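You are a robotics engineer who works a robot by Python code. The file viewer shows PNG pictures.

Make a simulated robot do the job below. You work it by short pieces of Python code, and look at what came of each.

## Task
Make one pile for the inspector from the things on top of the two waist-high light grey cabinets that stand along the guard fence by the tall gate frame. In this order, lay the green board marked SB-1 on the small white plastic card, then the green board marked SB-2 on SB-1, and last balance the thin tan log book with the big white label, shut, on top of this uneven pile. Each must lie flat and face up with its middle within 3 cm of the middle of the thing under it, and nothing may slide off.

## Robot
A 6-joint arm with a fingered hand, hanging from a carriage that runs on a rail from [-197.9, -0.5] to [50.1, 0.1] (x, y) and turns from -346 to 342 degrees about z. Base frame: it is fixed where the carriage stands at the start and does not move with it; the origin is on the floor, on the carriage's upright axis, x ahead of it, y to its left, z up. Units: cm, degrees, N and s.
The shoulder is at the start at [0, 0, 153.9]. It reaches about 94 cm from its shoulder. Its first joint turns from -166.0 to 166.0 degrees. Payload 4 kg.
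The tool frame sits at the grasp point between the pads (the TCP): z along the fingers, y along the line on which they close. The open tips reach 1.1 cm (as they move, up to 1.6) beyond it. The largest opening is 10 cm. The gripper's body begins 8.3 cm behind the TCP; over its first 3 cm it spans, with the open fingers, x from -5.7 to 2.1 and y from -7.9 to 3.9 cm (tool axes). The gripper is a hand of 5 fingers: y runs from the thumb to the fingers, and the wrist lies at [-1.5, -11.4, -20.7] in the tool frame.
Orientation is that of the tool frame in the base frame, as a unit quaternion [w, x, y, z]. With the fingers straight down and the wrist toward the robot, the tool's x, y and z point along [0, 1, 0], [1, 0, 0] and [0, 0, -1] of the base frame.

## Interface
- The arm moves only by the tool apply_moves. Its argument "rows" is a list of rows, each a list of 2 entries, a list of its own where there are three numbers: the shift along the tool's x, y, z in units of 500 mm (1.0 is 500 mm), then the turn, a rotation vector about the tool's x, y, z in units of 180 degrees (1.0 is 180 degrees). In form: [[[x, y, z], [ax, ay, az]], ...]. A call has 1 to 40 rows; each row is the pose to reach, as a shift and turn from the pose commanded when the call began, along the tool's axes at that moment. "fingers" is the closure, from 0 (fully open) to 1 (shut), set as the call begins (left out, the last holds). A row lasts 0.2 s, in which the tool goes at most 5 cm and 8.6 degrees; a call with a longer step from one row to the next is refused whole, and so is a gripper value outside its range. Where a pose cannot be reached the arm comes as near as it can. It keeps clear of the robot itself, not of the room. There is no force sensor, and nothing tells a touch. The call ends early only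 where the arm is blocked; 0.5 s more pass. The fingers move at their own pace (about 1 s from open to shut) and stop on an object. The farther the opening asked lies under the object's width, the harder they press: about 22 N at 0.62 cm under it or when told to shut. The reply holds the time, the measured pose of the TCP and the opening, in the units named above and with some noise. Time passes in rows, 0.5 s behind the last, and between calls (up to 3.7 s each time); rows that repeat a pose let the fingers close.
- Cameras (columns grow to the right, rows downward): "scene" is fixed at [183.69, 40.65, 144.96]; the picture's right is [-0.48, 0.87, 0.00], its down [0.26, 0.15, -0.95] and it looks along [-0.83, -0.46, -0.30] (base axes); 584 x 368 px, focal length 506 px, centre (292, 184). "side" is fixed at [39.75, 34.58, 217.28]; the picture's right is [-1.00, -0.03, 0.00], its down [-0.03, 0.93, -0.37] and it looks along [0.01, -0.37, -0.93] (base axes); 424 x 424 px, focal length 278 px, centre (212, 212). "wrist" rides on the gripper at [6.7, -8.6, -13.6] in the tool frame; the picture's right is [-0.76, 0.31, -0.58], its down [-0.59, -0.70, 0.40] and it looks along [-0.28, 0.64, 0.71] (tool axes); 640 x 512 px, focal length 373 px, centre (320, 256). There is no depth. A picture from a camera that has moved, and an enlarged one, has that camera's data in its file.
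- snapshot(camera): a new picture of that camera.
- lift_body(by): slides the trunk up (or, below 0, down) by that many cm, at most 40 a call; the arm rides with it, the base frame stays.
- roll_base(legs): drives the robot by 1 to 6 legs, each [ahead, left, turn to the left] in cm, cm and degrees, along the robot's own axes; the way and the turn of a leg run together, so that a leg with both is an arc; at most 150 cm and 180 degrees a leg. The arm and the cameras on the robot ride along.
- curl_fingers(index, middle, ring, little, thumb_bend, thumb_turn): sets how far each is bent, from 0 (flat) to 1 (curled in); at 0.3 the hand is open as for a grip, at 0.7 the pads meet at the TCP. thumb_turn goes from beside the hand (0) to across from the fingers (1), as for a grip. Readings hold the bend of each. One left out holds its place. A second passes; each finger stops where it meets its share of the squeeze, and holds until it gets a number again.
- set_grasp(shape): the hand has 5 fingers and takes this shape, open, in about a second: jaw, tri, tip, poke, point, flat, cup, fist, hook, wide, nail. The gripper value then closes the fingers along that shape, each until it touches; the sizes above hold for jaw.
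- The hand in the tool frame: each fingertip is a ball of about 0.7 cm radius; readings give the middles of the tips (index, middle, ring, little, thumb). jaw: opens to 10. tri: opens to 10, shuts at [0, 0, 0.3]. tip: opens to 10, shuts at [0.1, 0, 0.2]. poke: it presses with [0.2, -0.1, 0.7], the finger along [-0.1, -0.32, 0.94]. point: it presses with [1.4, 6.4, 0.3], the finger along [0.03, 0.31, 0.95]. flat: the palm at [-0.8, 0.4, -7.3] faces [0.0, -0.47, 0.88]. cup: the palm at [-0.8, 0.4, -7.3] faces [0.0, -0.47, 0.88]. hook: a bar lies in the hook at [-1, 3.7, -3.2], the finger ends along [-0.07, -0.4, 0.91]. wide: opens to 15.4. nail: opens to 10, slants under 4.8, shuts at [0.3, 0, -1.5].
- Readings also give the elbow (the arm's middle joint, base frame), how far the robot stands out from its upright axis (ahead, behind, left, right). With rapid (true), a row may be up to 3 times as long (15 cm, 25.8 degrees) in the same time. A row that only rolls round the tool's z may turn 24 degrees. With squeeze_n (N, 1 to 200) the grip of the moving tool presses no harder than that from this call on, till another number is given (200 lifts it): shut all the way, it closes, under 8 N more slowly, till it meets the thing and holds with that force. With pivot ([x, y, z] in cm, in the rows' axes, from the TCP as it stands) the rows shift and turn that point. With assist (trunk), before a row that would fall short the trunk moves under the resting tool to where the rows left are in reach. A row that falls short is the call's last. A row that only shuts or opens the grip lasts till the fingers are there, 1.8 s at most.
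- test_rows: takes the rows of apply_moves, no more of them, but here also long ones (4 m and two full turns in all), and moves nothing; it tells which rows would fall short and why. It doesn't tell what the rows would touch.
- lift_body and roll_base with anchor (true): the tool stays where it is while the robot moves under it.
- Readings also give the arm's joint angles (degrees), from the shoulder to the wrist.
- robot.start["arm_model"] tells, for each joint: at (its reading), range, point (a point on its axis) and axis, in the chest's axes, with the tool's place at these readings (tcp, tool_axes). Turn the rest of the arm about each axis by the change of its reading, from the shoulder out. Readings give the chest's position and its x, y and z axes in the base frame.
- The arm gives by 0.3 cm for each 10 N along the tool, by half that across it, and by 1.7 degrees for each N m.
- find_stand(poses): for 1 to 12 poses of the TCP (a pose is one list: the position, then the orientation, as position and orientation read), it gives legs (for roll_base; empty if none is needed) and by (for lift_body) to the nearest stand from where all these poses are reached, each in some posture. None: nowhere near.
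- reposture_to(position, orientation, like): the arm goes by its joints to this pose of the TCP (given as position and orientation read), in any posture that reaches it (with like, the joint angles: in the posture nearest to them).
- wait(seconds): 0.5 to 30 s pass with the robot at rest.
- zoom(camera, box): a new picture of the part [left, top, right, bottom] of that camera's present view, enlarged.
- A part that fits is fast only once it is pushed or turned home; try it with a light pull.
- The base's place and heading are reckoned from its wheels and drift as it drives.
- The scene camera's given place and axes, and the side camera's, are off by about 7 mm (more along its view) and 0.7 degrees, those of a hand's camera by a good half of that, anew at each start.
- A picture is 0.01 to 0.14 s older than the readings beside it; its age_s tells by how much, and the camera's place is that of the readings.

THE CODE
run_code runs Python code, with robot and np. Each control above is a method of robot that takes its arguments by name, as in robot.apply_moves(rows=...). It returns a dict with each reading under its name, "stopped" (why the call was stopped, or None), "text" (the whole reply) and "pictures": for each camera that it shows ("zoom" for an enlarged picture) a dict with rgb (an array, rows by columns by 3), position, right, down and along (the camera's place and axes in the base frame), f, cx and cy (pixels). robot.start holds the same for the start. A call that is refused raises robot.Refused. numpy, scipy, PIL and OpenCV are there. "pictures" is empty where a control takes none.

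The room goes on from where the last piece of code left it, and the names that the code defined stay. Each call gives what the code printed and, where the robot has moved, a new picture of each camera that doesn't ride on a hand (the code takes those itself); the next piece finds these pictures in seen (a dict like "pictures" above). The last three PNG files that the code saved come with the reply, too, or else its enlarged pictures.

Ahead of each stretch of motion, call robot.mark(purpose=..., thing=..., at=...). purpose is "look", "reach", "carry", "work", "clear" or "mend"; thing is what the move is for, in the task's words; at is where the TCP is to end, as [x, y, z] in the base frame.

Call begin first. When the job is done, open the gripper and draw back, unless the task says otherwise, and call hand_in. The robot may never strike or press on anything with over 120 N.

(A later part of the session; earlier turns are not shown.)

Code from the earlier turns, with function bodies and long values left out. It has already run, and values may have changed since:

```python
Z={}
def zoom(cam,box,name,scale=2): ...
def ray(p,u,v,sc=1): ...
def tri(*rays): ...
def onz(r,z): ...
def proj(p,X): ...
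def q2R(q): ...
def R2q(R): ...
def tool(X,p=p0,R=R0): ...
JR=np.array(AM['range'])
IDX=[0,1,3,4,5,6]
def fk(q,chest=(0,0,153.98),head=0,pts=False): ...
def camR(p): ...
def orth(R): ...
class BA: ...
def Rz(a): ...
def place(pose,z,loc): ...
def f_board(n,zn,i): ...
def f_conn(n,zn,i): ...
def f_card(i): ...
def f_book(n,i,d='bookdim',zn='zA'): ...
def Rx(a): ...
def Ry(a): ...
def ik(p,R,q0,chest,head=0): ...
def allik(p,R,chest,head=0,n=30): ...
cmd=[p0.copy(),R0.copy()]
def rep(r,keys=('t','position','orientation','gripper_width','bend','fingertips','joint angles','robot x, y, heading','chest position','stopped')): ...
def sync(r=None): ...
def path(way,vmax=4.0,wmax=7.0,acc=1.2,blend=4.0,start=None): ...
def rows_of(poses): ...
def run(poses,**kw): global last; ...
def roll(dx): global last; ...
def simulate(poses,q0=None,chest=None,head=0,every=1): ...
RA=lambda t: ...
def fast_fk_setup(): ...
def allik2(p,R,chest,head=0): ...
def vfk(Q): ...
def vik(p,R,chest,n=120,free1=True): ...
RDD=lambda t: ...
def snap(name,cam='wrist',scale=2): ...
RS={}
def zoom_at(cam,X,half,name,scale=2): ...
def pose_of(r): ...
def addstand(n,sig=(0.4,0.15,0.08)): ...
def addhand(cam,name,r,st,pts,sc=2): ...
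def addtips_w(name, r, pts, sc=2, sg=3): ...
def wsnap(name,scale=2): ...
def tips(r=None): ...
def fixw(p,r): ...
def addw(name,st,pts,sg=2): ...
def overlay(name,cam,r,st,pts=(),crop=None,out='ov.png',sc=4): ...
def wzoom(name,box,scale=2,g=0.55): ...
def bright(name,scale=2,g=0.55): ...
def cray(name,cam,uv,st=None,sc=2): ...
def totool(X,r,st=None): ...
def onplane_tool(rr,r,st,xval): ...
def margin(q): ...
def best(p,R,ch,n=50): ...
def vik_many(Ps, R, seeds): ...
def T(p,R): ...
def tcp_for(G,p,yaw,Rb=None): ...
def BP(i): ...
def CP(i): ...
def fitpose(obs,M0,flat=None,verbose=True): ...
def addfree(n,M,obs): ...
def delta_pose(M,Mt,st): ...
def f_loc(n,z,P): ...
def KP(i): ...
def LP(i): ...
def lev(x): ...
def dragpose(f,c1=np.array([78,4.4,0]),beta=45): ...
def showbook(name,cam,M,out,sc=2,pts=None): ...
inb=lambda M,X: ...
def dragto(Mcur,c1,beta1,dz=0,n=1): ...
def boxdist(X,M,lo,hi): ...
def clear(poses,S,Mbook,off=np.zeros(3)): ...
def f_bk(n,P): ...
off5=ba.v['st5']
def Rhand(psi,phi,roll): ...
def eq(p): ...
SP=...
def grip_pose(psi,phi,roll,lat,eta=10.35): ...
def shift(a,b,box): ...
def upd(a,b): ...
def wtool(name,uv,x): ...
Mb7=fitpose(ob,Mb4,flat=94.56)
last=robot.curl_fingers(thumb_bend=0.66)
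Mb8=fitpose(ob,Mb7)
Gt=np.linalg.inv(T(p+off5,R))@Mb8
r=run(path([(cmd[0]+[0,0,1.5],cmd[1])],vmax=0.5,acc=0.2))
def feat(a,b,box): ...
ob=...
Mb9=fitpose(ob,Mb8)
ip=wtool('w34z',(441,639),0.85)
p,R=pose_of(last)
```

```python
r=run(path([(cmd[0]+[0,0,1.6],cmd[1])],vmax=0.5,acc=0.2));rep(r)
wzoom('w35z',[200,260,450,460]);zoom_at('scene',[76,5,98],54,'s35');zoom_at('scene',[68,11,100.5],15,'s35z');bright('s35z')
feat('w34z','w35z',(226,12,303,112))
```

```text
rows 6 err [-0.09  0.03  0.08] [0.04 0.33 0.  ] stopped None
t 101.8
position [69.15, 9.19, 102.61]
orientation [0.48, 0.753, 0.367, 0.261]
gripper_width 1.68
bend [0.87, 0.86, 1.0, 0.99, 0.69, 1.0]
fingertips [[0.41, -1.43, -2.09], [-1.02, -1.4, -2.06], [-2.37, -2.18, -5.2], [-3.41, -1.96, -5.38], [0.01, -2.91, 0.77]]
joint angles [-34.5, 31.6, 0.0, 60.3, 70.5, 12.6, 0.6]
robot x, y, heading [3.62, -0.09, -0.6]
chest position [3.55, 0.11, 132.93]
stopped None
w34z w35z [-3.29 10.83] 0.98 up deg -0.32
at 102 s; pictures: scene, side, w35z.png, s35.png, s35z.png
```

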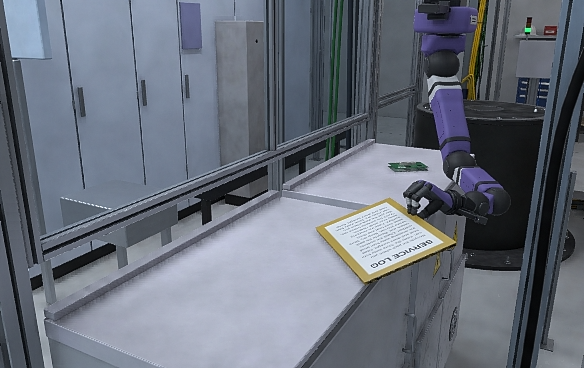

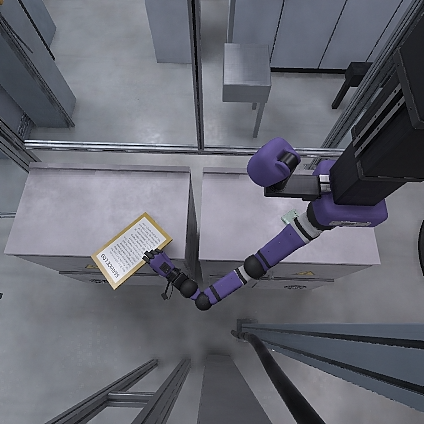

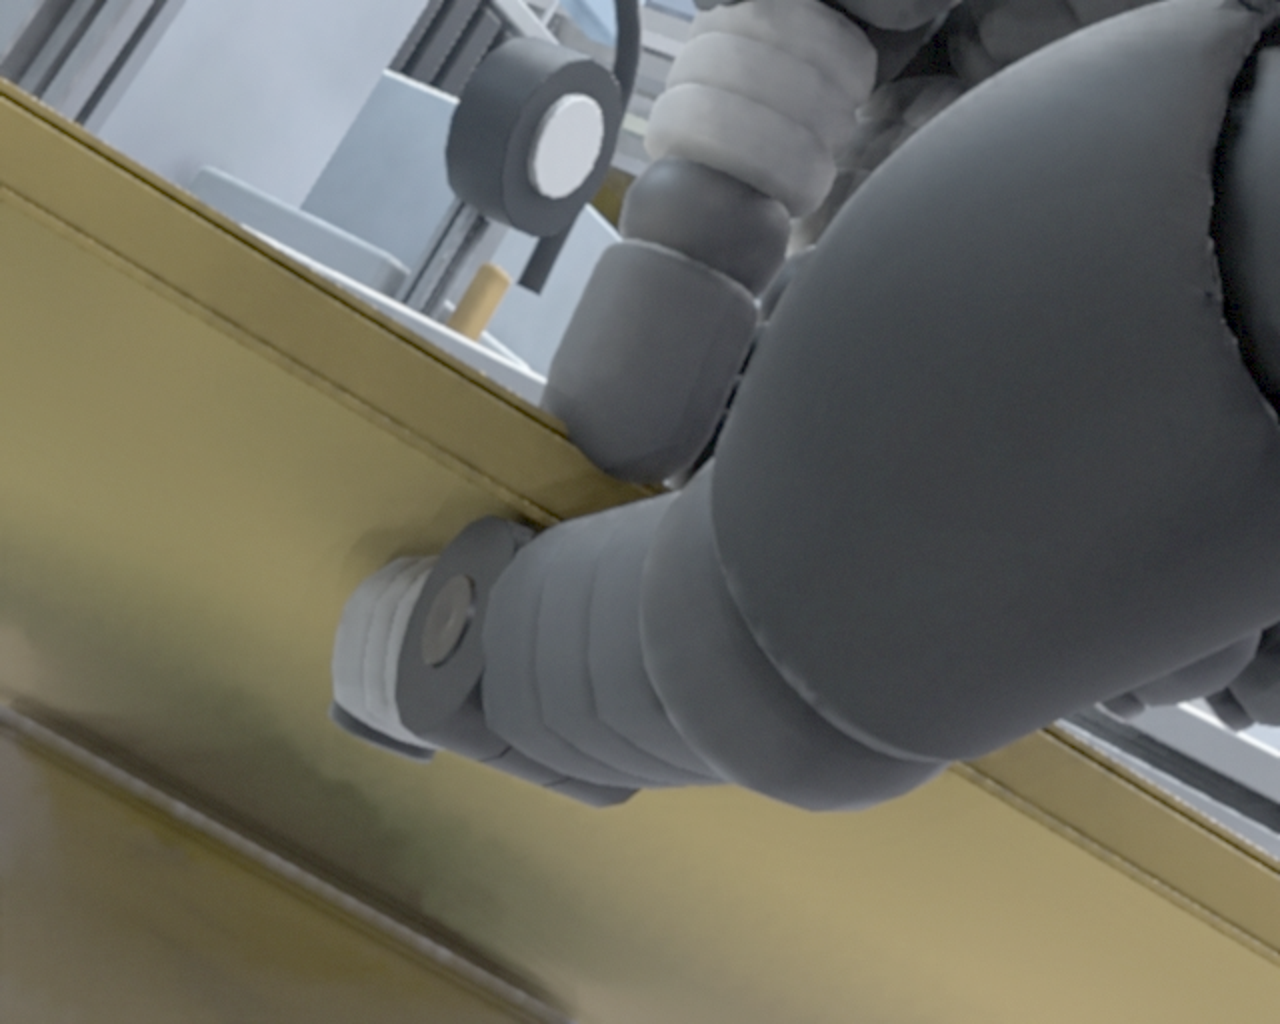

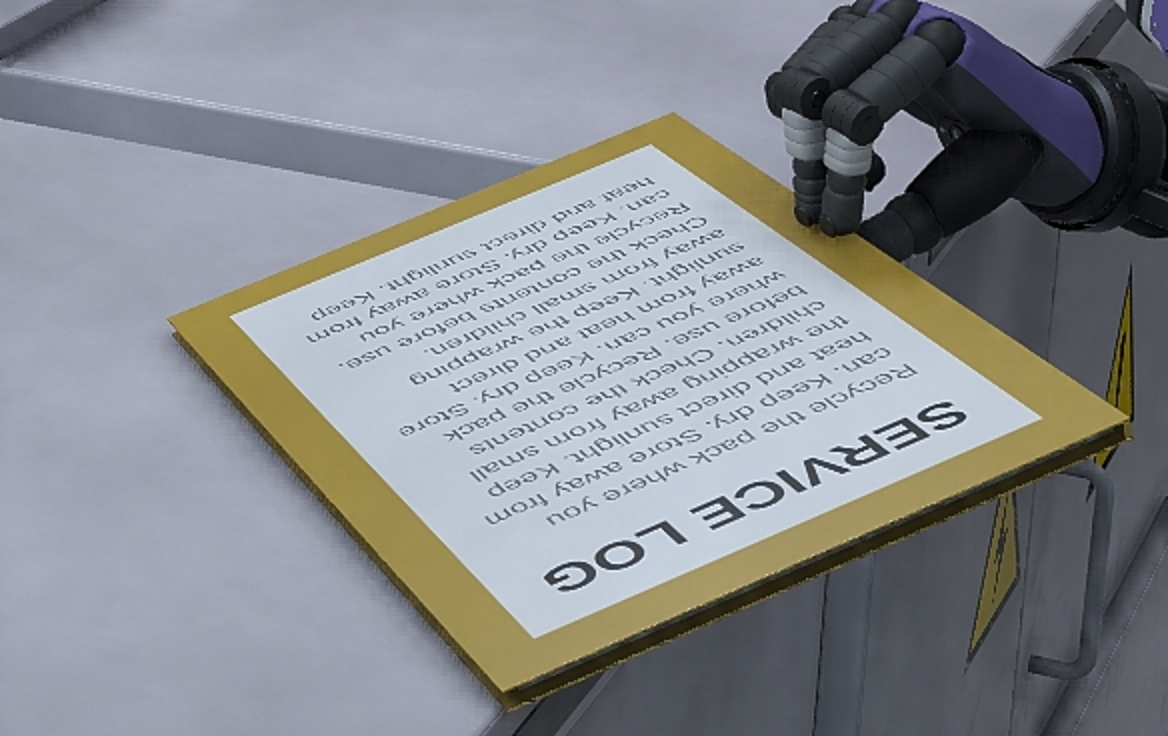

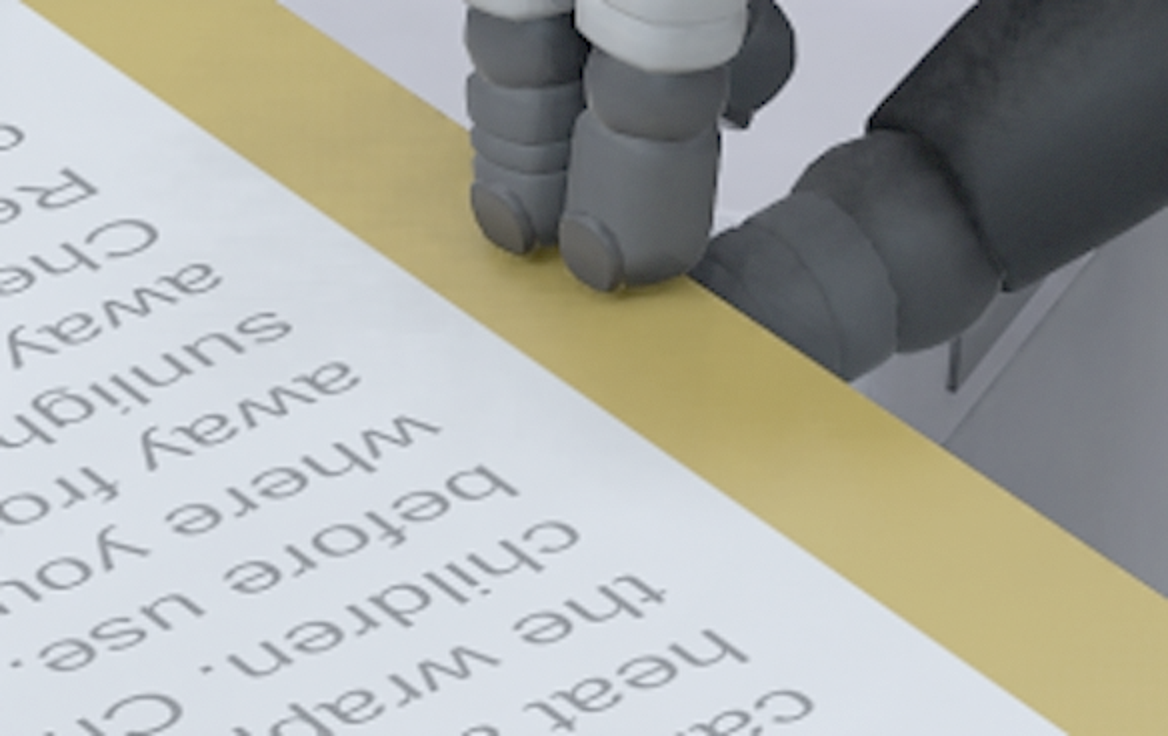

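```python
import inspect
zoom_at('scene',[76,4,98],38,'s36')
zoom_at('side',[76,4,98],55,'d36')
wsnap('w36')
```

```text
at 102 s; pictures: s36.png, d36.png, w36.png
```

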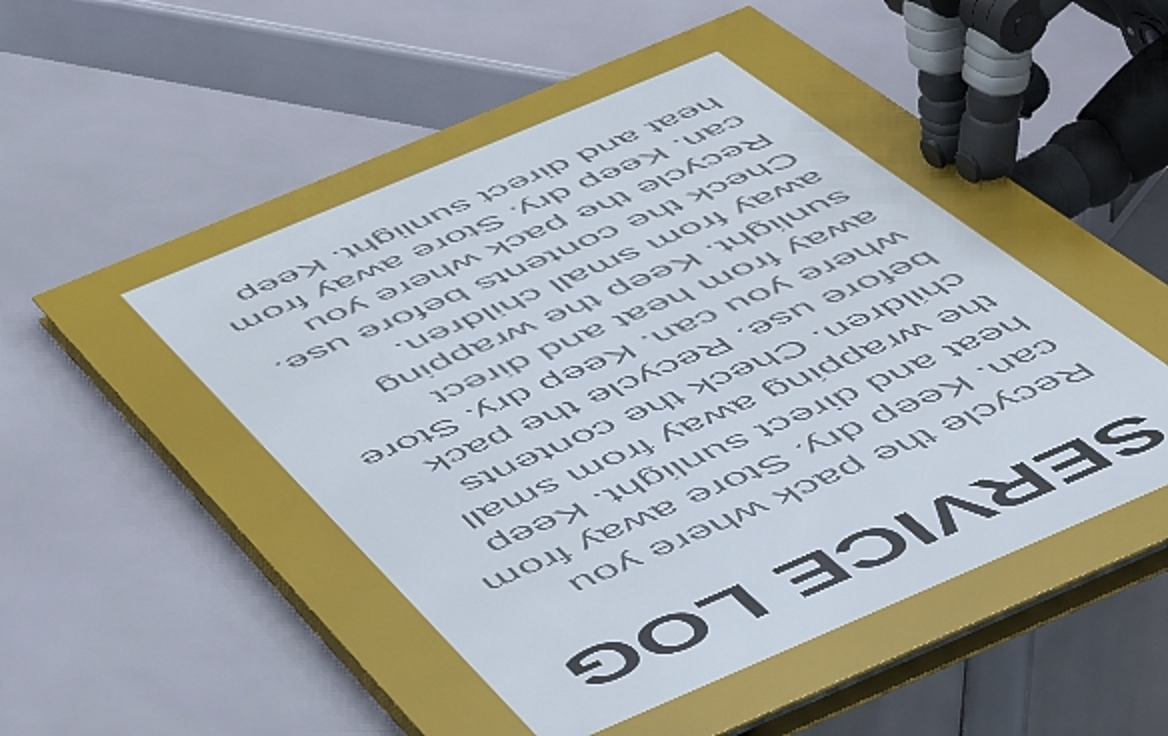

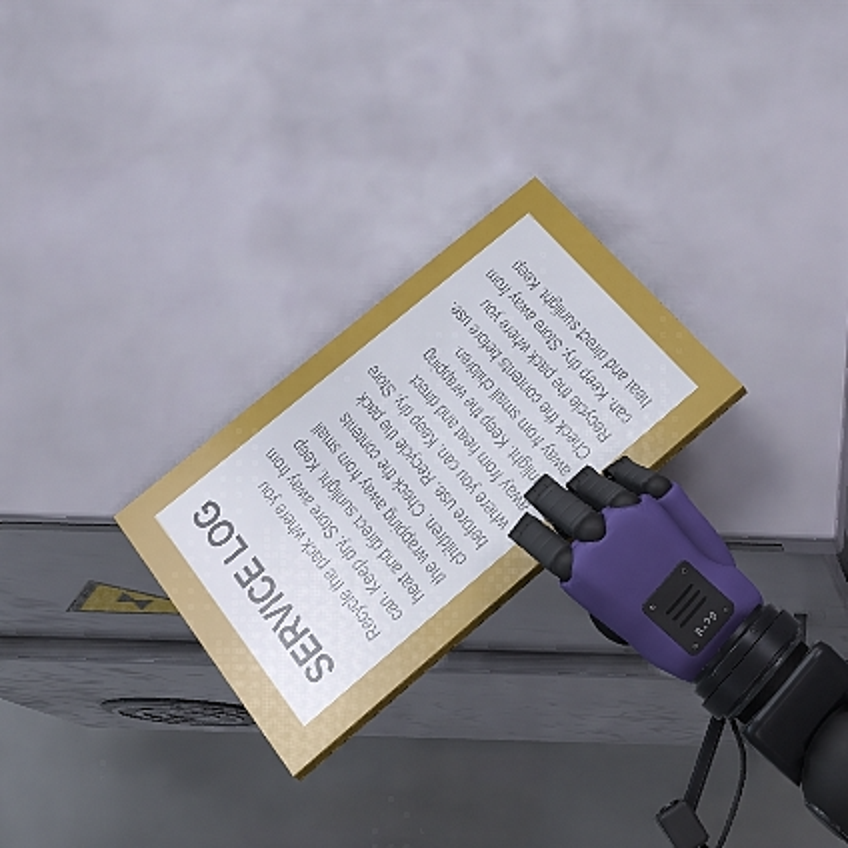

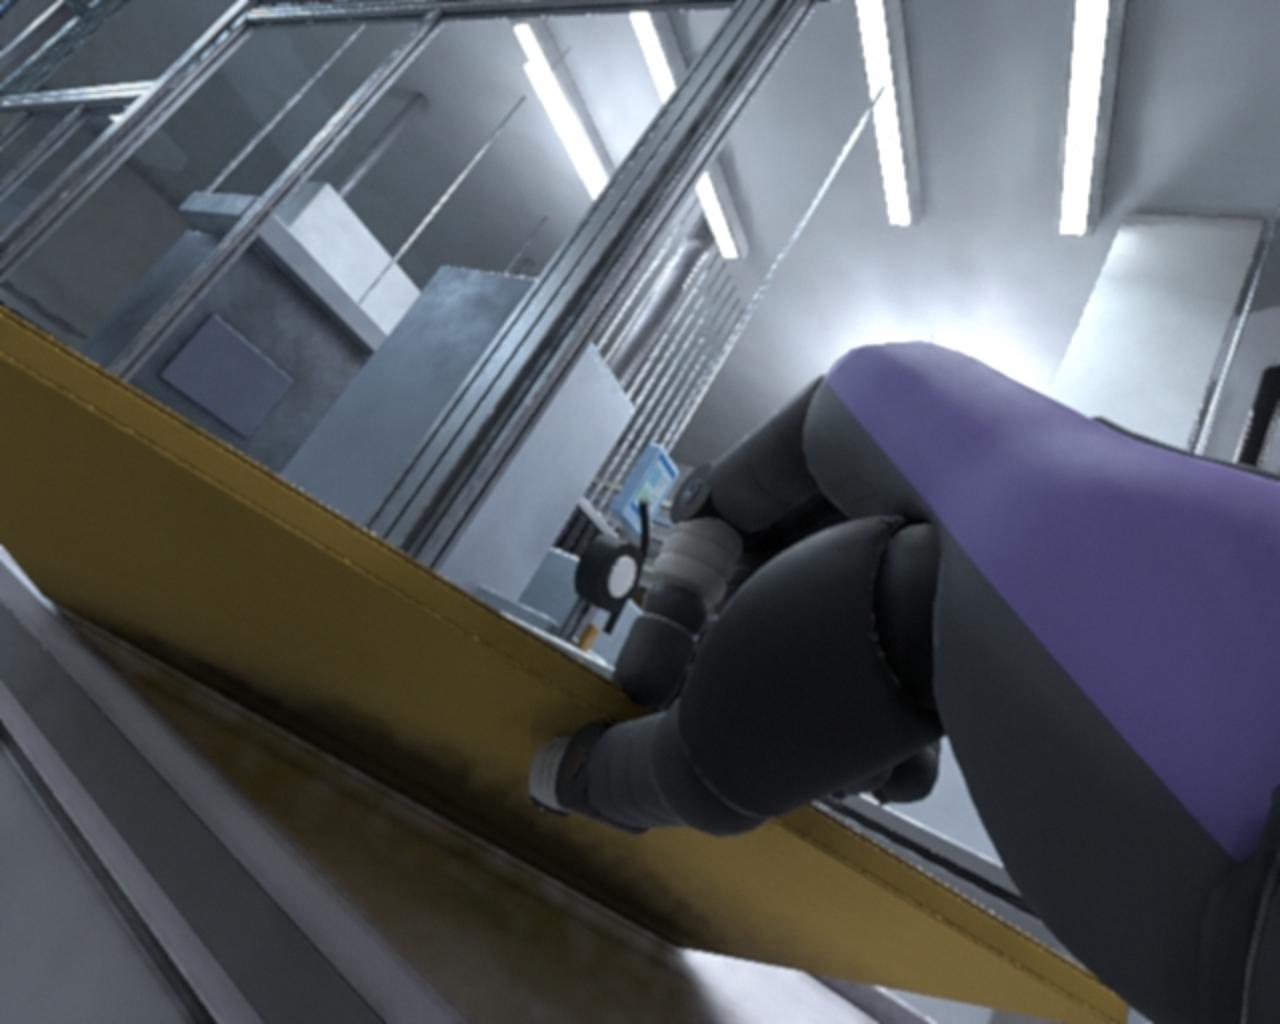

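```python
obs=[('s36','scene',None,np.array(u),P) for u,P in [((33,299),KP(1)),((749,6),KP(2)),((121,294),LP(1)),((716,52),LP(2))]]
obs+=[('s35','scene',None,np.array(u),P) for u,P in [((502,692),KP(0)),((168,319),KP(1)),((672,112),KP(2)),((1131,419),KP(3))]]
obs+=[('d36','side',None,np.array(u),P) for u,P in [((115,518),KP(0)),((536,177),KP(1)),((746,390),KP(2)),((296,776),KP(3)),((154,516),LP(0)),((529,213),LP(1)),((698,387),LP(2)),((304,725),LP(3))]]
Mb10=fitpose(obs,Mb9)
for i in range(4): print(i,Mb10[:3,:3]@(KP(i)-[0,0,.8])+Mb10[:3,3], Mb9[:3,:3]@(KP(i)-[0,0,.8])+Mb9[:3,3])
print(inb(Mb10,tips()+off5))
p,R=pose_of(last);print('book in tool',np.linalg.inv(T(p+off5,R))@Mb10)
wzoom('w36z',[0,230,400,512])
```

```text
pos [75.91  5.53 97.73] ypr [45.33  0.04 16.86] rms 0.57 max 1.9 sd [0.03 0.02 0.03 0.13 0.1  0.08]
0 [94.29  9.15 94.53] [94.76  9.56 94.55]
1 [ 72.5  -12.9   94.55] [ 73.6  -13.1   94.55]
2 [ 57.53   1.91 100.93] [57.87  1.59 99.1 ]
3 [ 79.32  23.95 100.91] [79.03 24.25 99.1 ]
[[-1.92 10.9   1.47]
 [-3.32 10.66  1.5 ]
 [-5.14 13.63  1.12]
 [-6.19 13.63  1.36]
 [-1.92  8.22 -0.35]]
book in tool [[ 0.99  0.15 -0.    0.7 ]
 [ 0.02 -0.12  0.99 -1.52]
 [ 0.15 -0.98 -0.12  9.07]
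 [ 0.    0.    0.    1.  ]]
at 102 s; pictures: w36z.png
```

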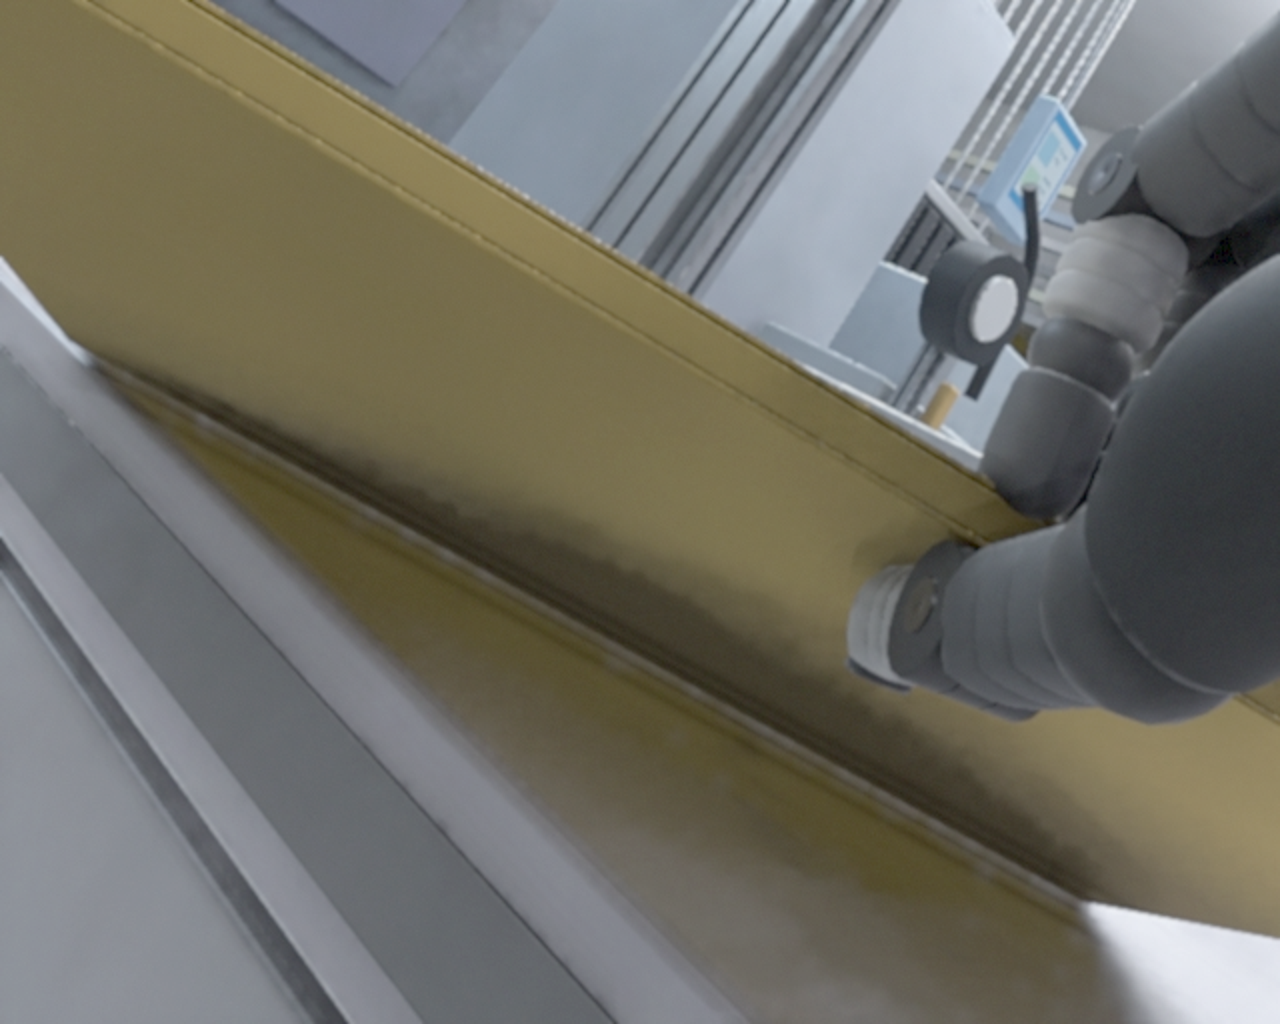

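```python
for k,r in RS.items():
    if r['t']>70:
        p,R=pose_of(r);print(k,r['t'],p,'bend',r.get('bend'),'I',r['fingertips'][0],'M',r['fingertips'][1],'T',r['fingertips'][4],'phi %.1f'%np.degrees(np.arcsin(-R[2,2])))
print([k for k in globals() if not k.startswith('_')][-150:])
```

```text
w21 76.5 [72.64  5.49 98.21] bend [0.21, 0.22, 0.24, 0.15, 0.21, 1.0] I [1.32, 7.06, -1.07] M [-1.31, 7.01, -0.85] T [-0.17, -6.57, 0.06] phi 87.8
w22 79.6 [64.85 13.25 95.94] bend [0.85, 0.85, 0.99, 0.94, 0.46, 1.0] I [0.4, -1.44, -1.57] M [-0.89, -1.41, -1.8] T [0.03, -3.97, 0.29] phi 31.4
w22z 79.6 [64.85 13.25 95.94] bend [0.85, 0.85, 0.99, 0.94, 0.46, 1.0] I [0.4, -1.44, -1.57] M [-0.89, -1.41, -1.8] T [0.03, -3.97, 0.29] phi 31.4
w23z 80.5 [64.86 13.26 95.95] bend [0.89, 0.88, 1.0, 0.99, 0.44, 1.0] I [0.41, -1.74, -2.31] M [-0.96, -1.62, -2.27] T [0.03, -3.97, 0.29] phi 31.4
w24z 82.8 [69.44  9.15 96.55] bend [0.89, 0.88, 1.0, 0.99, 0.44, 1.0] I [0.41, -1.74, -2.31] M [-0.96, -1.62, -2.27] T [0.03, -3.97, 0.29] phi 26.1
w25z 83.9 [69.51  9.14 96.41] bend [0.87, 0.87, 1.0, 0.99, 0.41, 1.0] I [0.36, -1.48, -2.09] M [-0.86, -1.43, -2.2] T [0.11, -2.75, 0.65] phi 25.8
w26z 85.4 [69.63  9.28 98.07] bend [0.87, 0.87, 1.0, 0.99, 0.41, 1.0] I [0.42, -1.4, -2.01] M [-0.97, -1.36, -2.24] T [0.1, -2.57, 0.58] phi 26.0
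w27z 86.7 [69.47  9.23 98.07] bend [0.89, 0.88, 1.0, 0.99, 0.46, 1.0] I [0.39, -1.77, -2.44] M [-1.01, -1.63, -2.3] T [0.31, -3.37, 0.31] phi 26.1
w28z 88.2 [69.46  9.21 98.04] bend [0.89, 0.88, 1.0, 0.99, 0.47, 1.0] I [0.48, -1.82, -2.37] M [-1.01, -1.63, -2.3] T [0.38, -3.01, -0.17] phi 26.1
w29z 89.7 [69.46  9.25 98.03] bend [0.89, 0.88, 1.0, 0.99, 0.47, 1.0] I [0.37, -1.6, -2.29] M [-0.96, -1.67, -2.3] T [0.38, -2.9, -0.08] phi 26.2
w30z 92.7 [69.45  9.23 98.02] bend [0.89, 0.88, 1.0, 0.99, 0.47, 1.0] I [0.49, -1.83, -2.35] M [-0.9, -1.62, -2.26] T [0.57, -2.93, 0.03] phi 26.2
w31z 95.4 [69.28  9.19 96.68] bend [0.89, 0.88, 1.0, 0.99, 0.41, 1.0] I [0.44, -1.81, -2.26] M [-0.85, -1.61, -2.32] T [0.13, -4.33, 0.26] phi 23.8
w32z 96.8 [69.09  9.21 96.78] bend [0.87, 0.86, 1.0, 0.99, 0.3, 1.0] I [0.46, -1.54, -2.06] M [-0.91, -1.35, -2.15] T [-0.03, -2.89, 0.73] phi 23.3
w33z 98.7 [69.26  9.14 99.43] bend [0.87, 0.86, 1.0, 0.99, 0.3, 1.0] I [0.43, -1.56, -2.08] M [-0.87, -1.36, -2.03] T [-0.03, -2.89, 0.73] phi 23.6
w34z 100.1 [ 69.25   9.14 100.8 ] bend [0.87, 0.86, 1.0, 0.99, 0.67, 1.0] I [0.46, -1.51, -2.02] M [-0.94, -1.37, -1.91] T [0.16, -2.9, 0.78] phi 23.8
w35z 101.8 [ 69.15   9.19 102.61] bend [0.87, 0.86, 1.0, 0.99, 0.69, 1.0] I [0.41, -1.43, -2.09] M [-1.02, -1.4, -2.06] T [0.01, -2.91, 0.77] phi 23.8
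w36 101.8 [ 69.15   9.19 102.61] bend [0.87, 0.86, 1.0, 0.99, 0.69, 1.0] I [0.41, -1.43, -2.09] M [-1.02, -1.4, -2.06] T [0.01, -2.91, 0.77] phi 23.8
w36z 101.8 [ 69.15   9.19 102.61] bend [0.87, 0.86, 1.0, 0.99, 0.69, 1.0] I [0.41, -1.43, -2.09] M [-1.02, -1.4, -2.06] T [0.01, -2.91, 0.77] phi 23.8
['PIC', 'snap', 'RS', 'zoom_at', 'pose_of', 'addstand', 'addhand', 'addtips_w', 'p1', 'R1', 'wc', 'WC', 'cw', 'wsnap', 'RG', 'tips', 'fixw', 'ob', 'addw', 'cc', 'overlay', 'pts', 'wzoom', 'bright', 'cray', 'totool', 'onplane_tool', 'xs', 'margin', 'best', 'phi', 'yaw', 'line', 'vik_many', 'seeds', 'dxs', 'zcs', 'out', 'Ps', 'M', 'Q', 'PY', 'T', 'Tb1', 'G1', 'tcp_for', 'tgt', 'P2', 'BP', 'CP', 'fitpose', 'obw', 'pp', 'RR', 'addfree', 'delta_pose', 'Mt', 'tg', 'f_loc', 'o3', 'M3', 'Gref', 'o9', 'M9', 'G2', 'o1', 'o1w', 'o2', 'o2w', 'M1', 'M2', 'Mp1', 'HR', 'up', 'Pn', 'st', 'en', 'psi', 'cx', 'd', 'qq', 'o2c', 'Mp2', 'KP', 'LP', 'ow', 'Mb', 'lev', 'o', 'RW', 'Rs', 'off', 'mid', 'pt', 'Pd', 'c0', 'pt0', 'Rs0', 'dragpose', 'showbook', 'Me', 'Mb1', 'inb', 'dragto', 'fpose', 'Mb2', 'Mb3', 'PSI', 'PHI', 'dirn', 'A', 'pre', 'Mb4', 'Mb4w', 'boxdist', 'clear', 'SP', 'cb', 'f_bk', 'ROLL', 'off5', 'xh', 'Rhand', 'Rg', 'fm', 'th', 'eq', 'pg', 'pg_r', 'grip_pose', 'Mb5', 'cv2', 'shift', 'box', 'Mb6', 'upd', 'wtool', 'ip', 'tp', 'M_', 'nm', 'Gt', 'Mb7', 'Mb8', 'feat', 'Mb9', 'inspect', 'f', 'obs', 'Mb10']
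at 102 s; pictures: none, as the robot has not moved
```

```python
zoom_at('scene',[66,12,101],22,'s36z')
wzoom('w36y',[200,150,520,470])
```

```text
at 102 s; pictures: s36z.png, w36y.png
```

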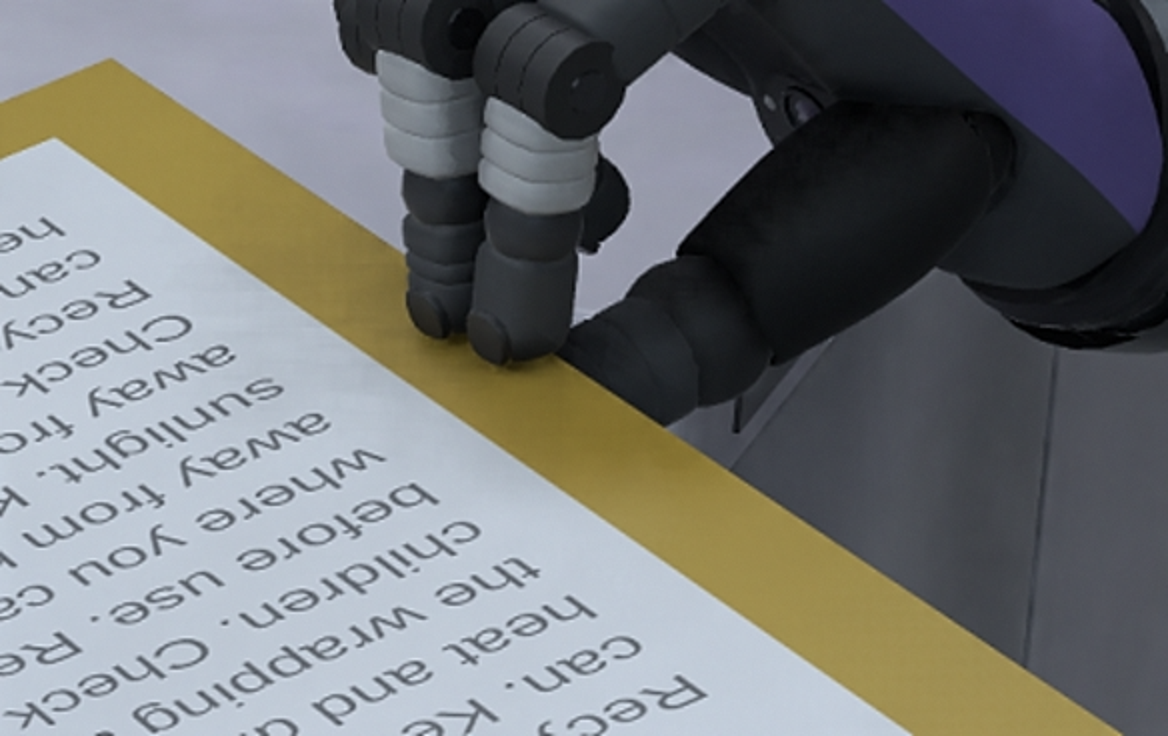

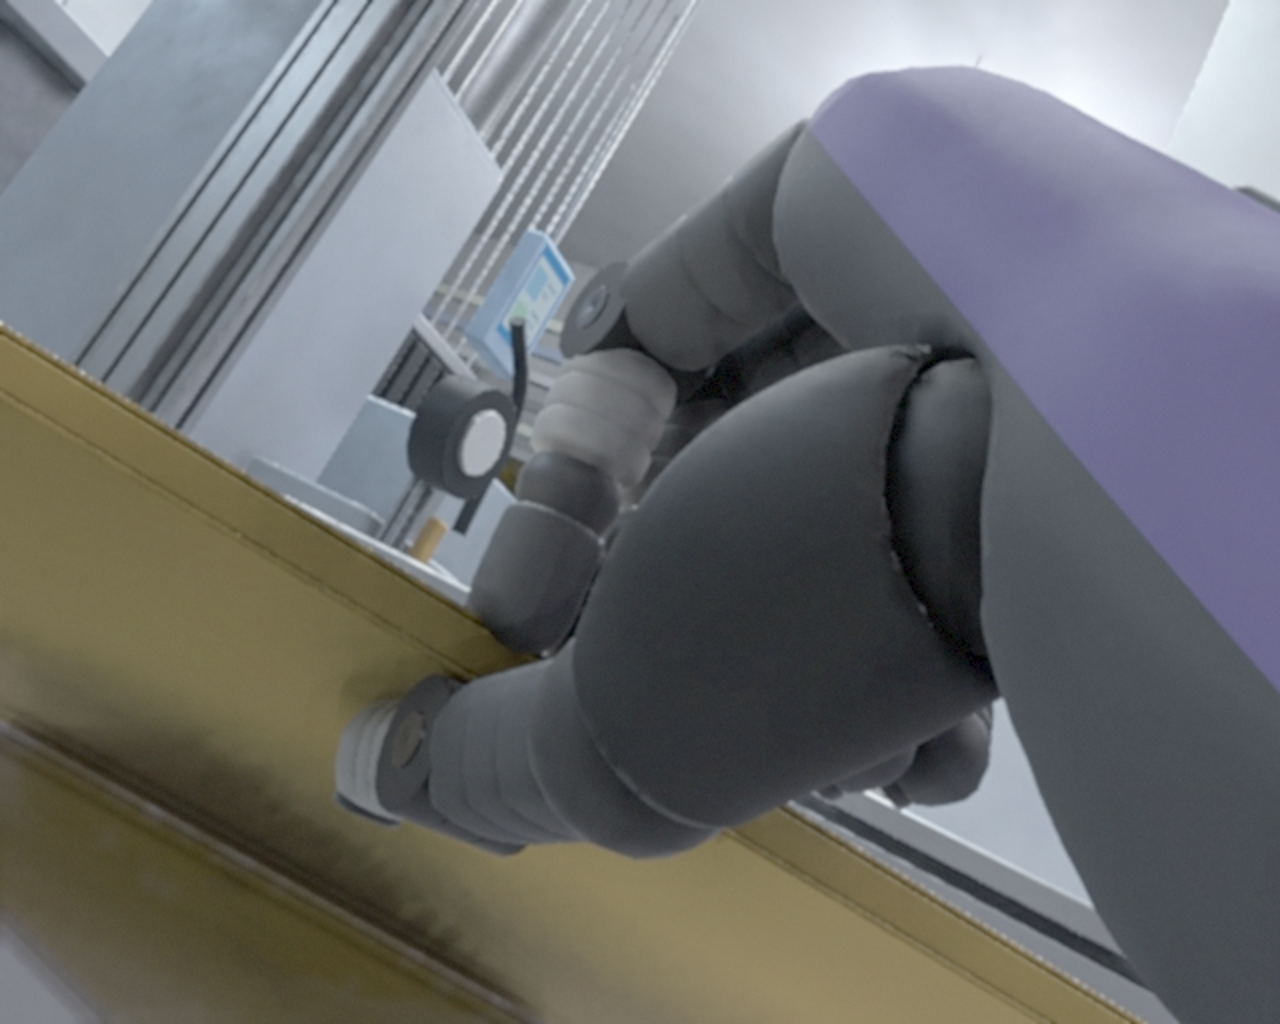

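```python
print(np.array(SP))
snap('S37','scene',2);snap('D37','side',2)
p0,R0=cmd[0].copy(),cmd[1].copy()
for ph,pp_ in [(17,[69.2,9.2,103.5]),(12,[69.2,9.2,106]),(12,[66,0,108]),(12,[66,-6,108]),(17,[66,-6,106]),(20,[66,-6,102.5]),(27,[66,-6,99.5])]:
    print(ph,end=' ');simulate([(np.array(pp_,float),Rhand(53.5,ph,2.5))],head=-0.5)
```

```text
[[  0.41  -1.74  -2.31   0.7 ]
 [ -0.96  -1.62  -2.27   0.7 ]
 [  0.03  -3.97   0.29   0.72]
 [  0.    -4.9   -1.75   0.95]
 [  0.    -4.5   -3.4    0.85]
 [  0.    -4.3   -5.1    1.15]
 [ -2.34  -2.2   -5.3    0.7 ]
 [ -3.41  -1.96  -5.38   0.7 ]
 [ -3.3   -0.5   -4.     0.8 ]
 [ -4.6    1.    -5.     0.9 ]
 [  6.7   -8.6  -13.6    2.2 ]
 [ -1.5   -6.5  -14.     3.3 ]
 [ -1.5  -11.4  -20.7    3.7 ]]
17 0 [ 69.2   9.2 103.5] [-34.  33.  53.  72.  21.   6.] e0.00 elbow [ 23.  13. 104.] j4 [44. 27. 99.] j5 [50. 22. 99.]
12 0 [ 69.2   9.2 106. ] [-34.  34.  53.  72.  26.   6.] e0.00 elbow [ 23.  13. 104.] j4 [44. 27. 99.] j5 [50. 22. 99.]
12 0 [ 66.   0. 108.] [-25.  19.  83.  58.  19.  -8.] e0.00 elbow [18.  6. 99.] j4 [ 41.  17. 100.] j5 [ 47.  12. 101.]
12 0 [ 66.  -6. 108.] [-17.  15.  87.  50.  17.  -8.] e0.00 elbow [17.  4. 98.] j4 [ 41.  11. 100.] j5 [ 47.   6. 101.]
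17 0 [ 66.  -6. 106.] [-17.  15.  88.  51.  12.  -8.] e0.00 elbow [16.  4. 98.] j4 [ 40.  11. 100.] j5 [ 47.   7. 101.]
20 0 [ 66.   -6.  102.5] [-18.  15.  84.  53.  12.  -5.] e0.00 elbow [16.  4. 98.] j4 [40. 11. 98.] j5 [46.  7. 99.]
27 0 [66.  -6.  99.5] [-18.  14.  84.  53.   5.  -5.] e0.00 elbow [16.  4. 98.] j4 [40. 11. 98.] j5 [46.  7. 99.]
at 102 s; pictures: S37.png, D37.png
```

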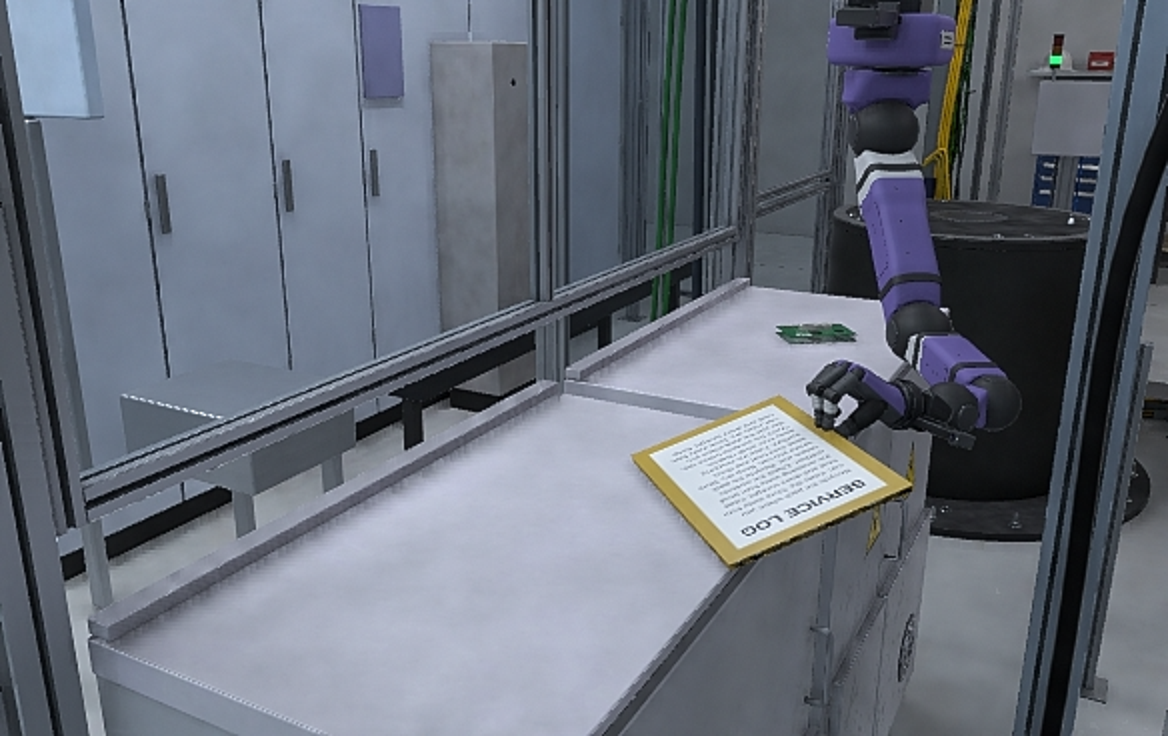

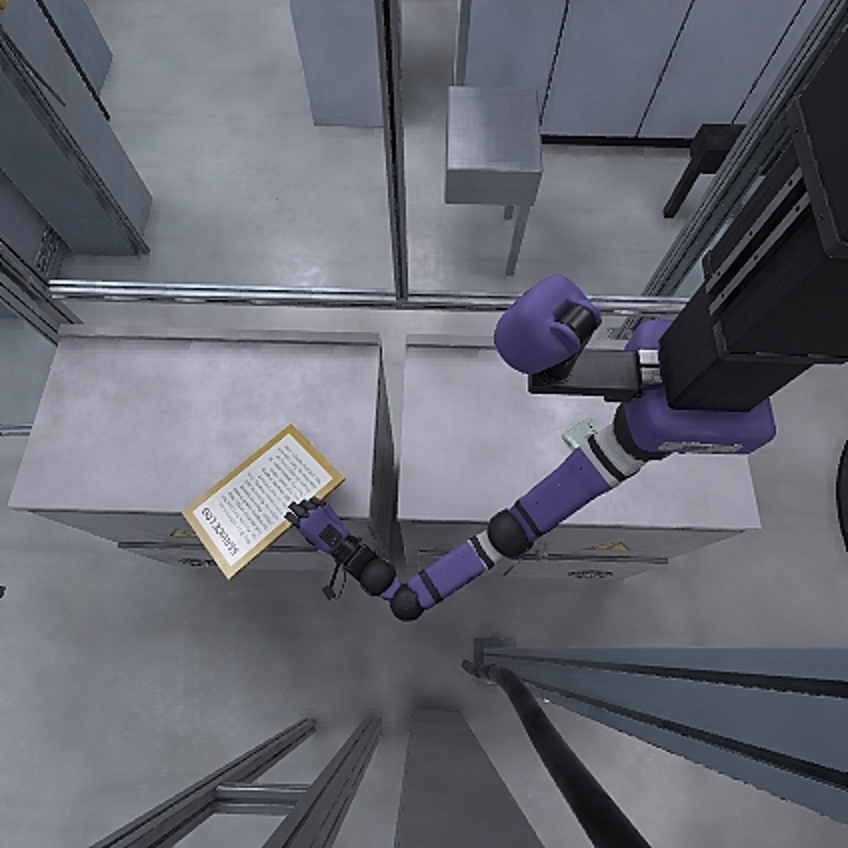

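```python
q0=np.array(last['joint angles'])
for psi in [53.5,47]:
  for cz in [133,136,139]:
    for dx in [66,70,74,77]:
        out=[]
        q=q0.copy()
        for ph,z in [(14,108),(19,102.5),(27,99.5)]:
            q,e=ik(np.array([dx,-5.5,z]),Rhand(psi,ph,2.5),q,[0,0,cz],0)
            pts=fk(q,[0,0,cz],0,True)[2]
            out.append('%s e%.1f elz %.0f j4z %.0f'%(q[IDX].round(0),e,pts[2][2],pts[3][2]))
        print(psi,cz,dx,' | '.join(out))
print(JR)
```

```text
53.5 133 66 [-16.  21.  80.  50.  16.  -7.] e0.0 elz 100 j4z 101 | [-17.  21.  74.  53.  15.  -1.] e0.0 elz 100 j4z 98 | [-17.  20.  75.  53.   7.  -2.] e0.0 elz 100 j4z 98
53.5 133 70 [-15.  28.  69.  50.  19.  -3.] e0.0 elz 102 j4z 101 | [-15.  28.  62.  52.  18.   3.] e0.0 elz 102 j4z 98 | [-15.  28.  64.  52.   9.   2.] e0.0 elz 102 j4z 99
53.5 133 74 [-14.  37.  54.  51.  23.   2.] e0.0 elz 105 j4z 102 | [-14.  38.  44.  54.  23.   9.] e0.0 elz 106 j4z 99 | [-14.  36.  48.  52.  14.   7.] e0.0 elz 105 j4z 99
53.5 133 77 [-13.  46.  36.  54.  28.  10.] e0.0 elz 110 j4z 103 | [-14.  51.  19.  58.  30.  20.] e0.5 elz 112 j4z 100 | [-14.  49.  23.  55.  21.  17.] e0.0 elz 111 j4z 100
53.5 136 66 [-16.  21.  74.  52.  20.  -2.] e0.0 elz 103 j4z 101 | [-17.  22.  67.  54.  19.   4.] e0.0 elz 103 j4z 99 | [-17.  21.  69.  54.  10.   3.] e0.0 elz 103 j4z 99
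53.5 136 70 [-15.  29.  62.  52.  23.   2.] e0.0 elz 105 j4z 102 | [-15.  30.  53.  55.  22.   9.] e0.0 elz 106 j4z 99 | [-15.  29.  56.  53.  13.   7.] e0.0 elz 105 j4z 99
53.5 136 74 [-14.  39.  44.  54.  28.   9.] e0.0 elz 109 j4z 102 | [-15.  47.  20.  61.  31.  24.] e0.1 elz 113 j4z 100 | [-14.  40.  35.  55.  19.  15.] e0.0 elz 110 j4z 100
53.5 136 77 [-13.  51.  20.  58.  34.  20.] e0.7 elz 115 j4z 104 | [-13.  49.  19.  56.  30.  21.] e1.7 elz 114 j4z 101 | [-13.  49.  17.  55.  24.  21.] e1.2 elz 115 j4z 101
53.5 139 66 [-16.  22.  67.  54.  23.   3.] e0.0 elz 106 j4z 102 | [-17.  24.  58.  57.  23.  10.] e0.0 elz 106 j4z 99 | [-17.  22.  60.  55.  14.   9.] e0.0 elz 106 j4z 99
53.5 139 70 [-15.  31.  53.  55.  27.   9.] e0.0 elz 109 j4z 102 | [-16.  34.  39.  59.  27.  18.] e0.0 elz 110 j4z 100 | [-16.  32.  45.  55.  18.  14.] e0.0 elz 109 j4z 100
53.5 139 74 [-14.  47.  22.  62.  35.  24.] e0.2 elz 116 j4z 103 | [-14.  45.  20.  60.  31.  25.] e1.4 elz 115 j4z 101 | [-14.  45.  18.  57.  25.  25.] e0.8 elz 116 j4z 101
53.5 139 77 [-13.  49.  20.  57.  34.  21.] e1.9 elz 117 j4z 105 | [-13.  47.  19.  55.  31.  22.] e3.1 elz 116 j4z 103 | [-13.  47.  17.  53.  24.  22.] e2.5 elz 117 j4z 103
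47 133 66 [-19.  26.  72.  60.  19.  -5.] e0.0 elz 101 j4z 101 | [-19.  26.  65.  63.  17.   1.] e0.0 elz 101 j4z 98 | [-20.  26.  67.  63.   9.   0.] e0.0 elz 101 j4z 99
47 133 70 [-17.  34.  59.  60.  22.   0.] e0.0 elz 104 j4z 102 | [-18.  35.  49.  63.  21.   8.] e0.0 elz 105 j4z 99 | [-18.  34.  52.  62.  12.   6.] e0.0 elz 104 j4z 99
47 133 74 [-16.  46.  36.  64.  27.  11.] e0.0 elz 110 j4z 102 | [-17.  50.  20.  67.  27.  22.] e0.6 elz 112 j4z 100 | [-17.  51.  18.  65.  20.  22.] e0.0 elz 112 j4z 100
47 133 77 [-15.  54.  20.  64.  30.  18.] e1.3 elz 114 j4z 104 | [-15.  52.  19.  63.  26.  20.] e2.3 elz 113 j4z 101 | [-15.  52.  17.  61.  19.  20.] e1.8 elz 113 j4z 101
47 136 66 [-19.  27.  65.  62.  22.   1.] e0.0 elz 105 j4z 102 | [-19.  28.  56.  65.  21.   8.] e0.0 elz 105 j4z 99 | [-20.  27.  59.  64.  12.   7.] e0.0 elz 105 j4z 99
47 136 70 [-17.  36.  49.  64.  25.   8.] e0.0 elz 108 j4z 102 | [-18.  40.  33.  68.  25.  19.] e0.0 elz 110 j4z 99 | [-18.  37.  40.  64.  16.  14.] e0.0 elz 109 j4z 99
47 136 74 [-16.  50.  21.  68.  31.  21.] e0.8 elz 115 j4z 103 | [-16.  48.  20.  66.  27.  23.] e1.8 elz 114 j4z 101 | [-17.  49.  18.  64.  20.  24.] e1.3 elz 114 j4z 101
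47 136 77 [-15.  52.  20.  64.  30.  19.] e2.5 elz 116 j4z 105 | [-15.  50.  19.  62.  26.  21.] e3.5 elz 115 j4z 102 | [-15.  50.  17.  60.  20.  22.] e3.0 elz 115 j4z 102
47 139 66 [-19.  29.  56.  65.  25.   8.] e0.0 elz 108 j4z 102 | [-20.  32.  43.  69.  24.  18.] e0.0 elz 109 j4z 99 | [-20.  29.  48.  66.  15.  14.] e0.0 elz 109 j4z 99
47 139 70 [-18.  42.  30.  70.  30.  21.] e0.0 elz 114 j4z 103 | [-18.  43.  21.  71.  28.  28.] e1.1 elz 115 j4z 100 | [-18.  44.  19.  68.  21.  28.] e0.4 elz 115 j4z 100
47 139 74 [-16.  48.  21.  67.  31.  23.] e2.0 elz 117 j4z 104 | [-16.  46.  20.  65.  27.  24.] e3.1 elz 116 j4z 102 | [-16.  47.  18.  63.  21.  25.] e2.6 elz 116 j4z 102
47 139 77 [-15.  50.  20.  63.  31.  20.] e3.6 elz 118 j4z 106 | [-14.  48.  19.  61.  27.  22.] e4.8 elz 117 j4z 104 | [-15.  48.  17.  58.  20.  23.] e4.3 elz 117 j4z 104
[[-164.  164.]
 [ -66.  124.]
 [   0.    0.]
 [   2.  147.]
 [ -84.   84.]
 [-115.  115.]
 [-172.  172.]]
at 102 s; pictures: none, as the robot has not moved
```

```python
robot.mark(purpose='carry',thing='thin tan log book',at=[-6,-6,99.5])
piv=np.array([0,-2.2,0.5])
p0,R0=cmd[0].copy(),cmd[1].copy()
R1=Rhand(53.5,18.5,2.5)
p1=p0+R0@piv-R1@piv+[0,0,1.3]
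P=path([(p1,R1)],vmax=1.0,wmax=1.8,acc=0.5)
run(P);print(last['bend'],last['fingertips'],last['joint angles'],last['chest position'])
zoom_at('scene',[76,4,99],52,'s38')
zoom_at('scene',[66,12,102],22,'s38z')
wzoom('w38z',[0,230,400,512])
```

```text
rows 5 err [ 0.01 -0.06  0.03] [ 0.25  0.25 -0.23] stopped None
[0.87, 0.87, 1.0, 0.99, 0.7, 1.0] [[0.41, -1.43, -2.09], [-1.03, -1.37, -2.06], [-2.37, -2.18, -5.2], [-3.41, -1.96, -5.38], [-0.09, -2.99, 0.88]] [-34.5, 32.5, 0.0, 57.1, 71.5, 18.3, 3.0] [3.54, 0.11, 132.93]
at 103 s; pictures: scene, side, s38.png, s38z.png, w38z.png
```

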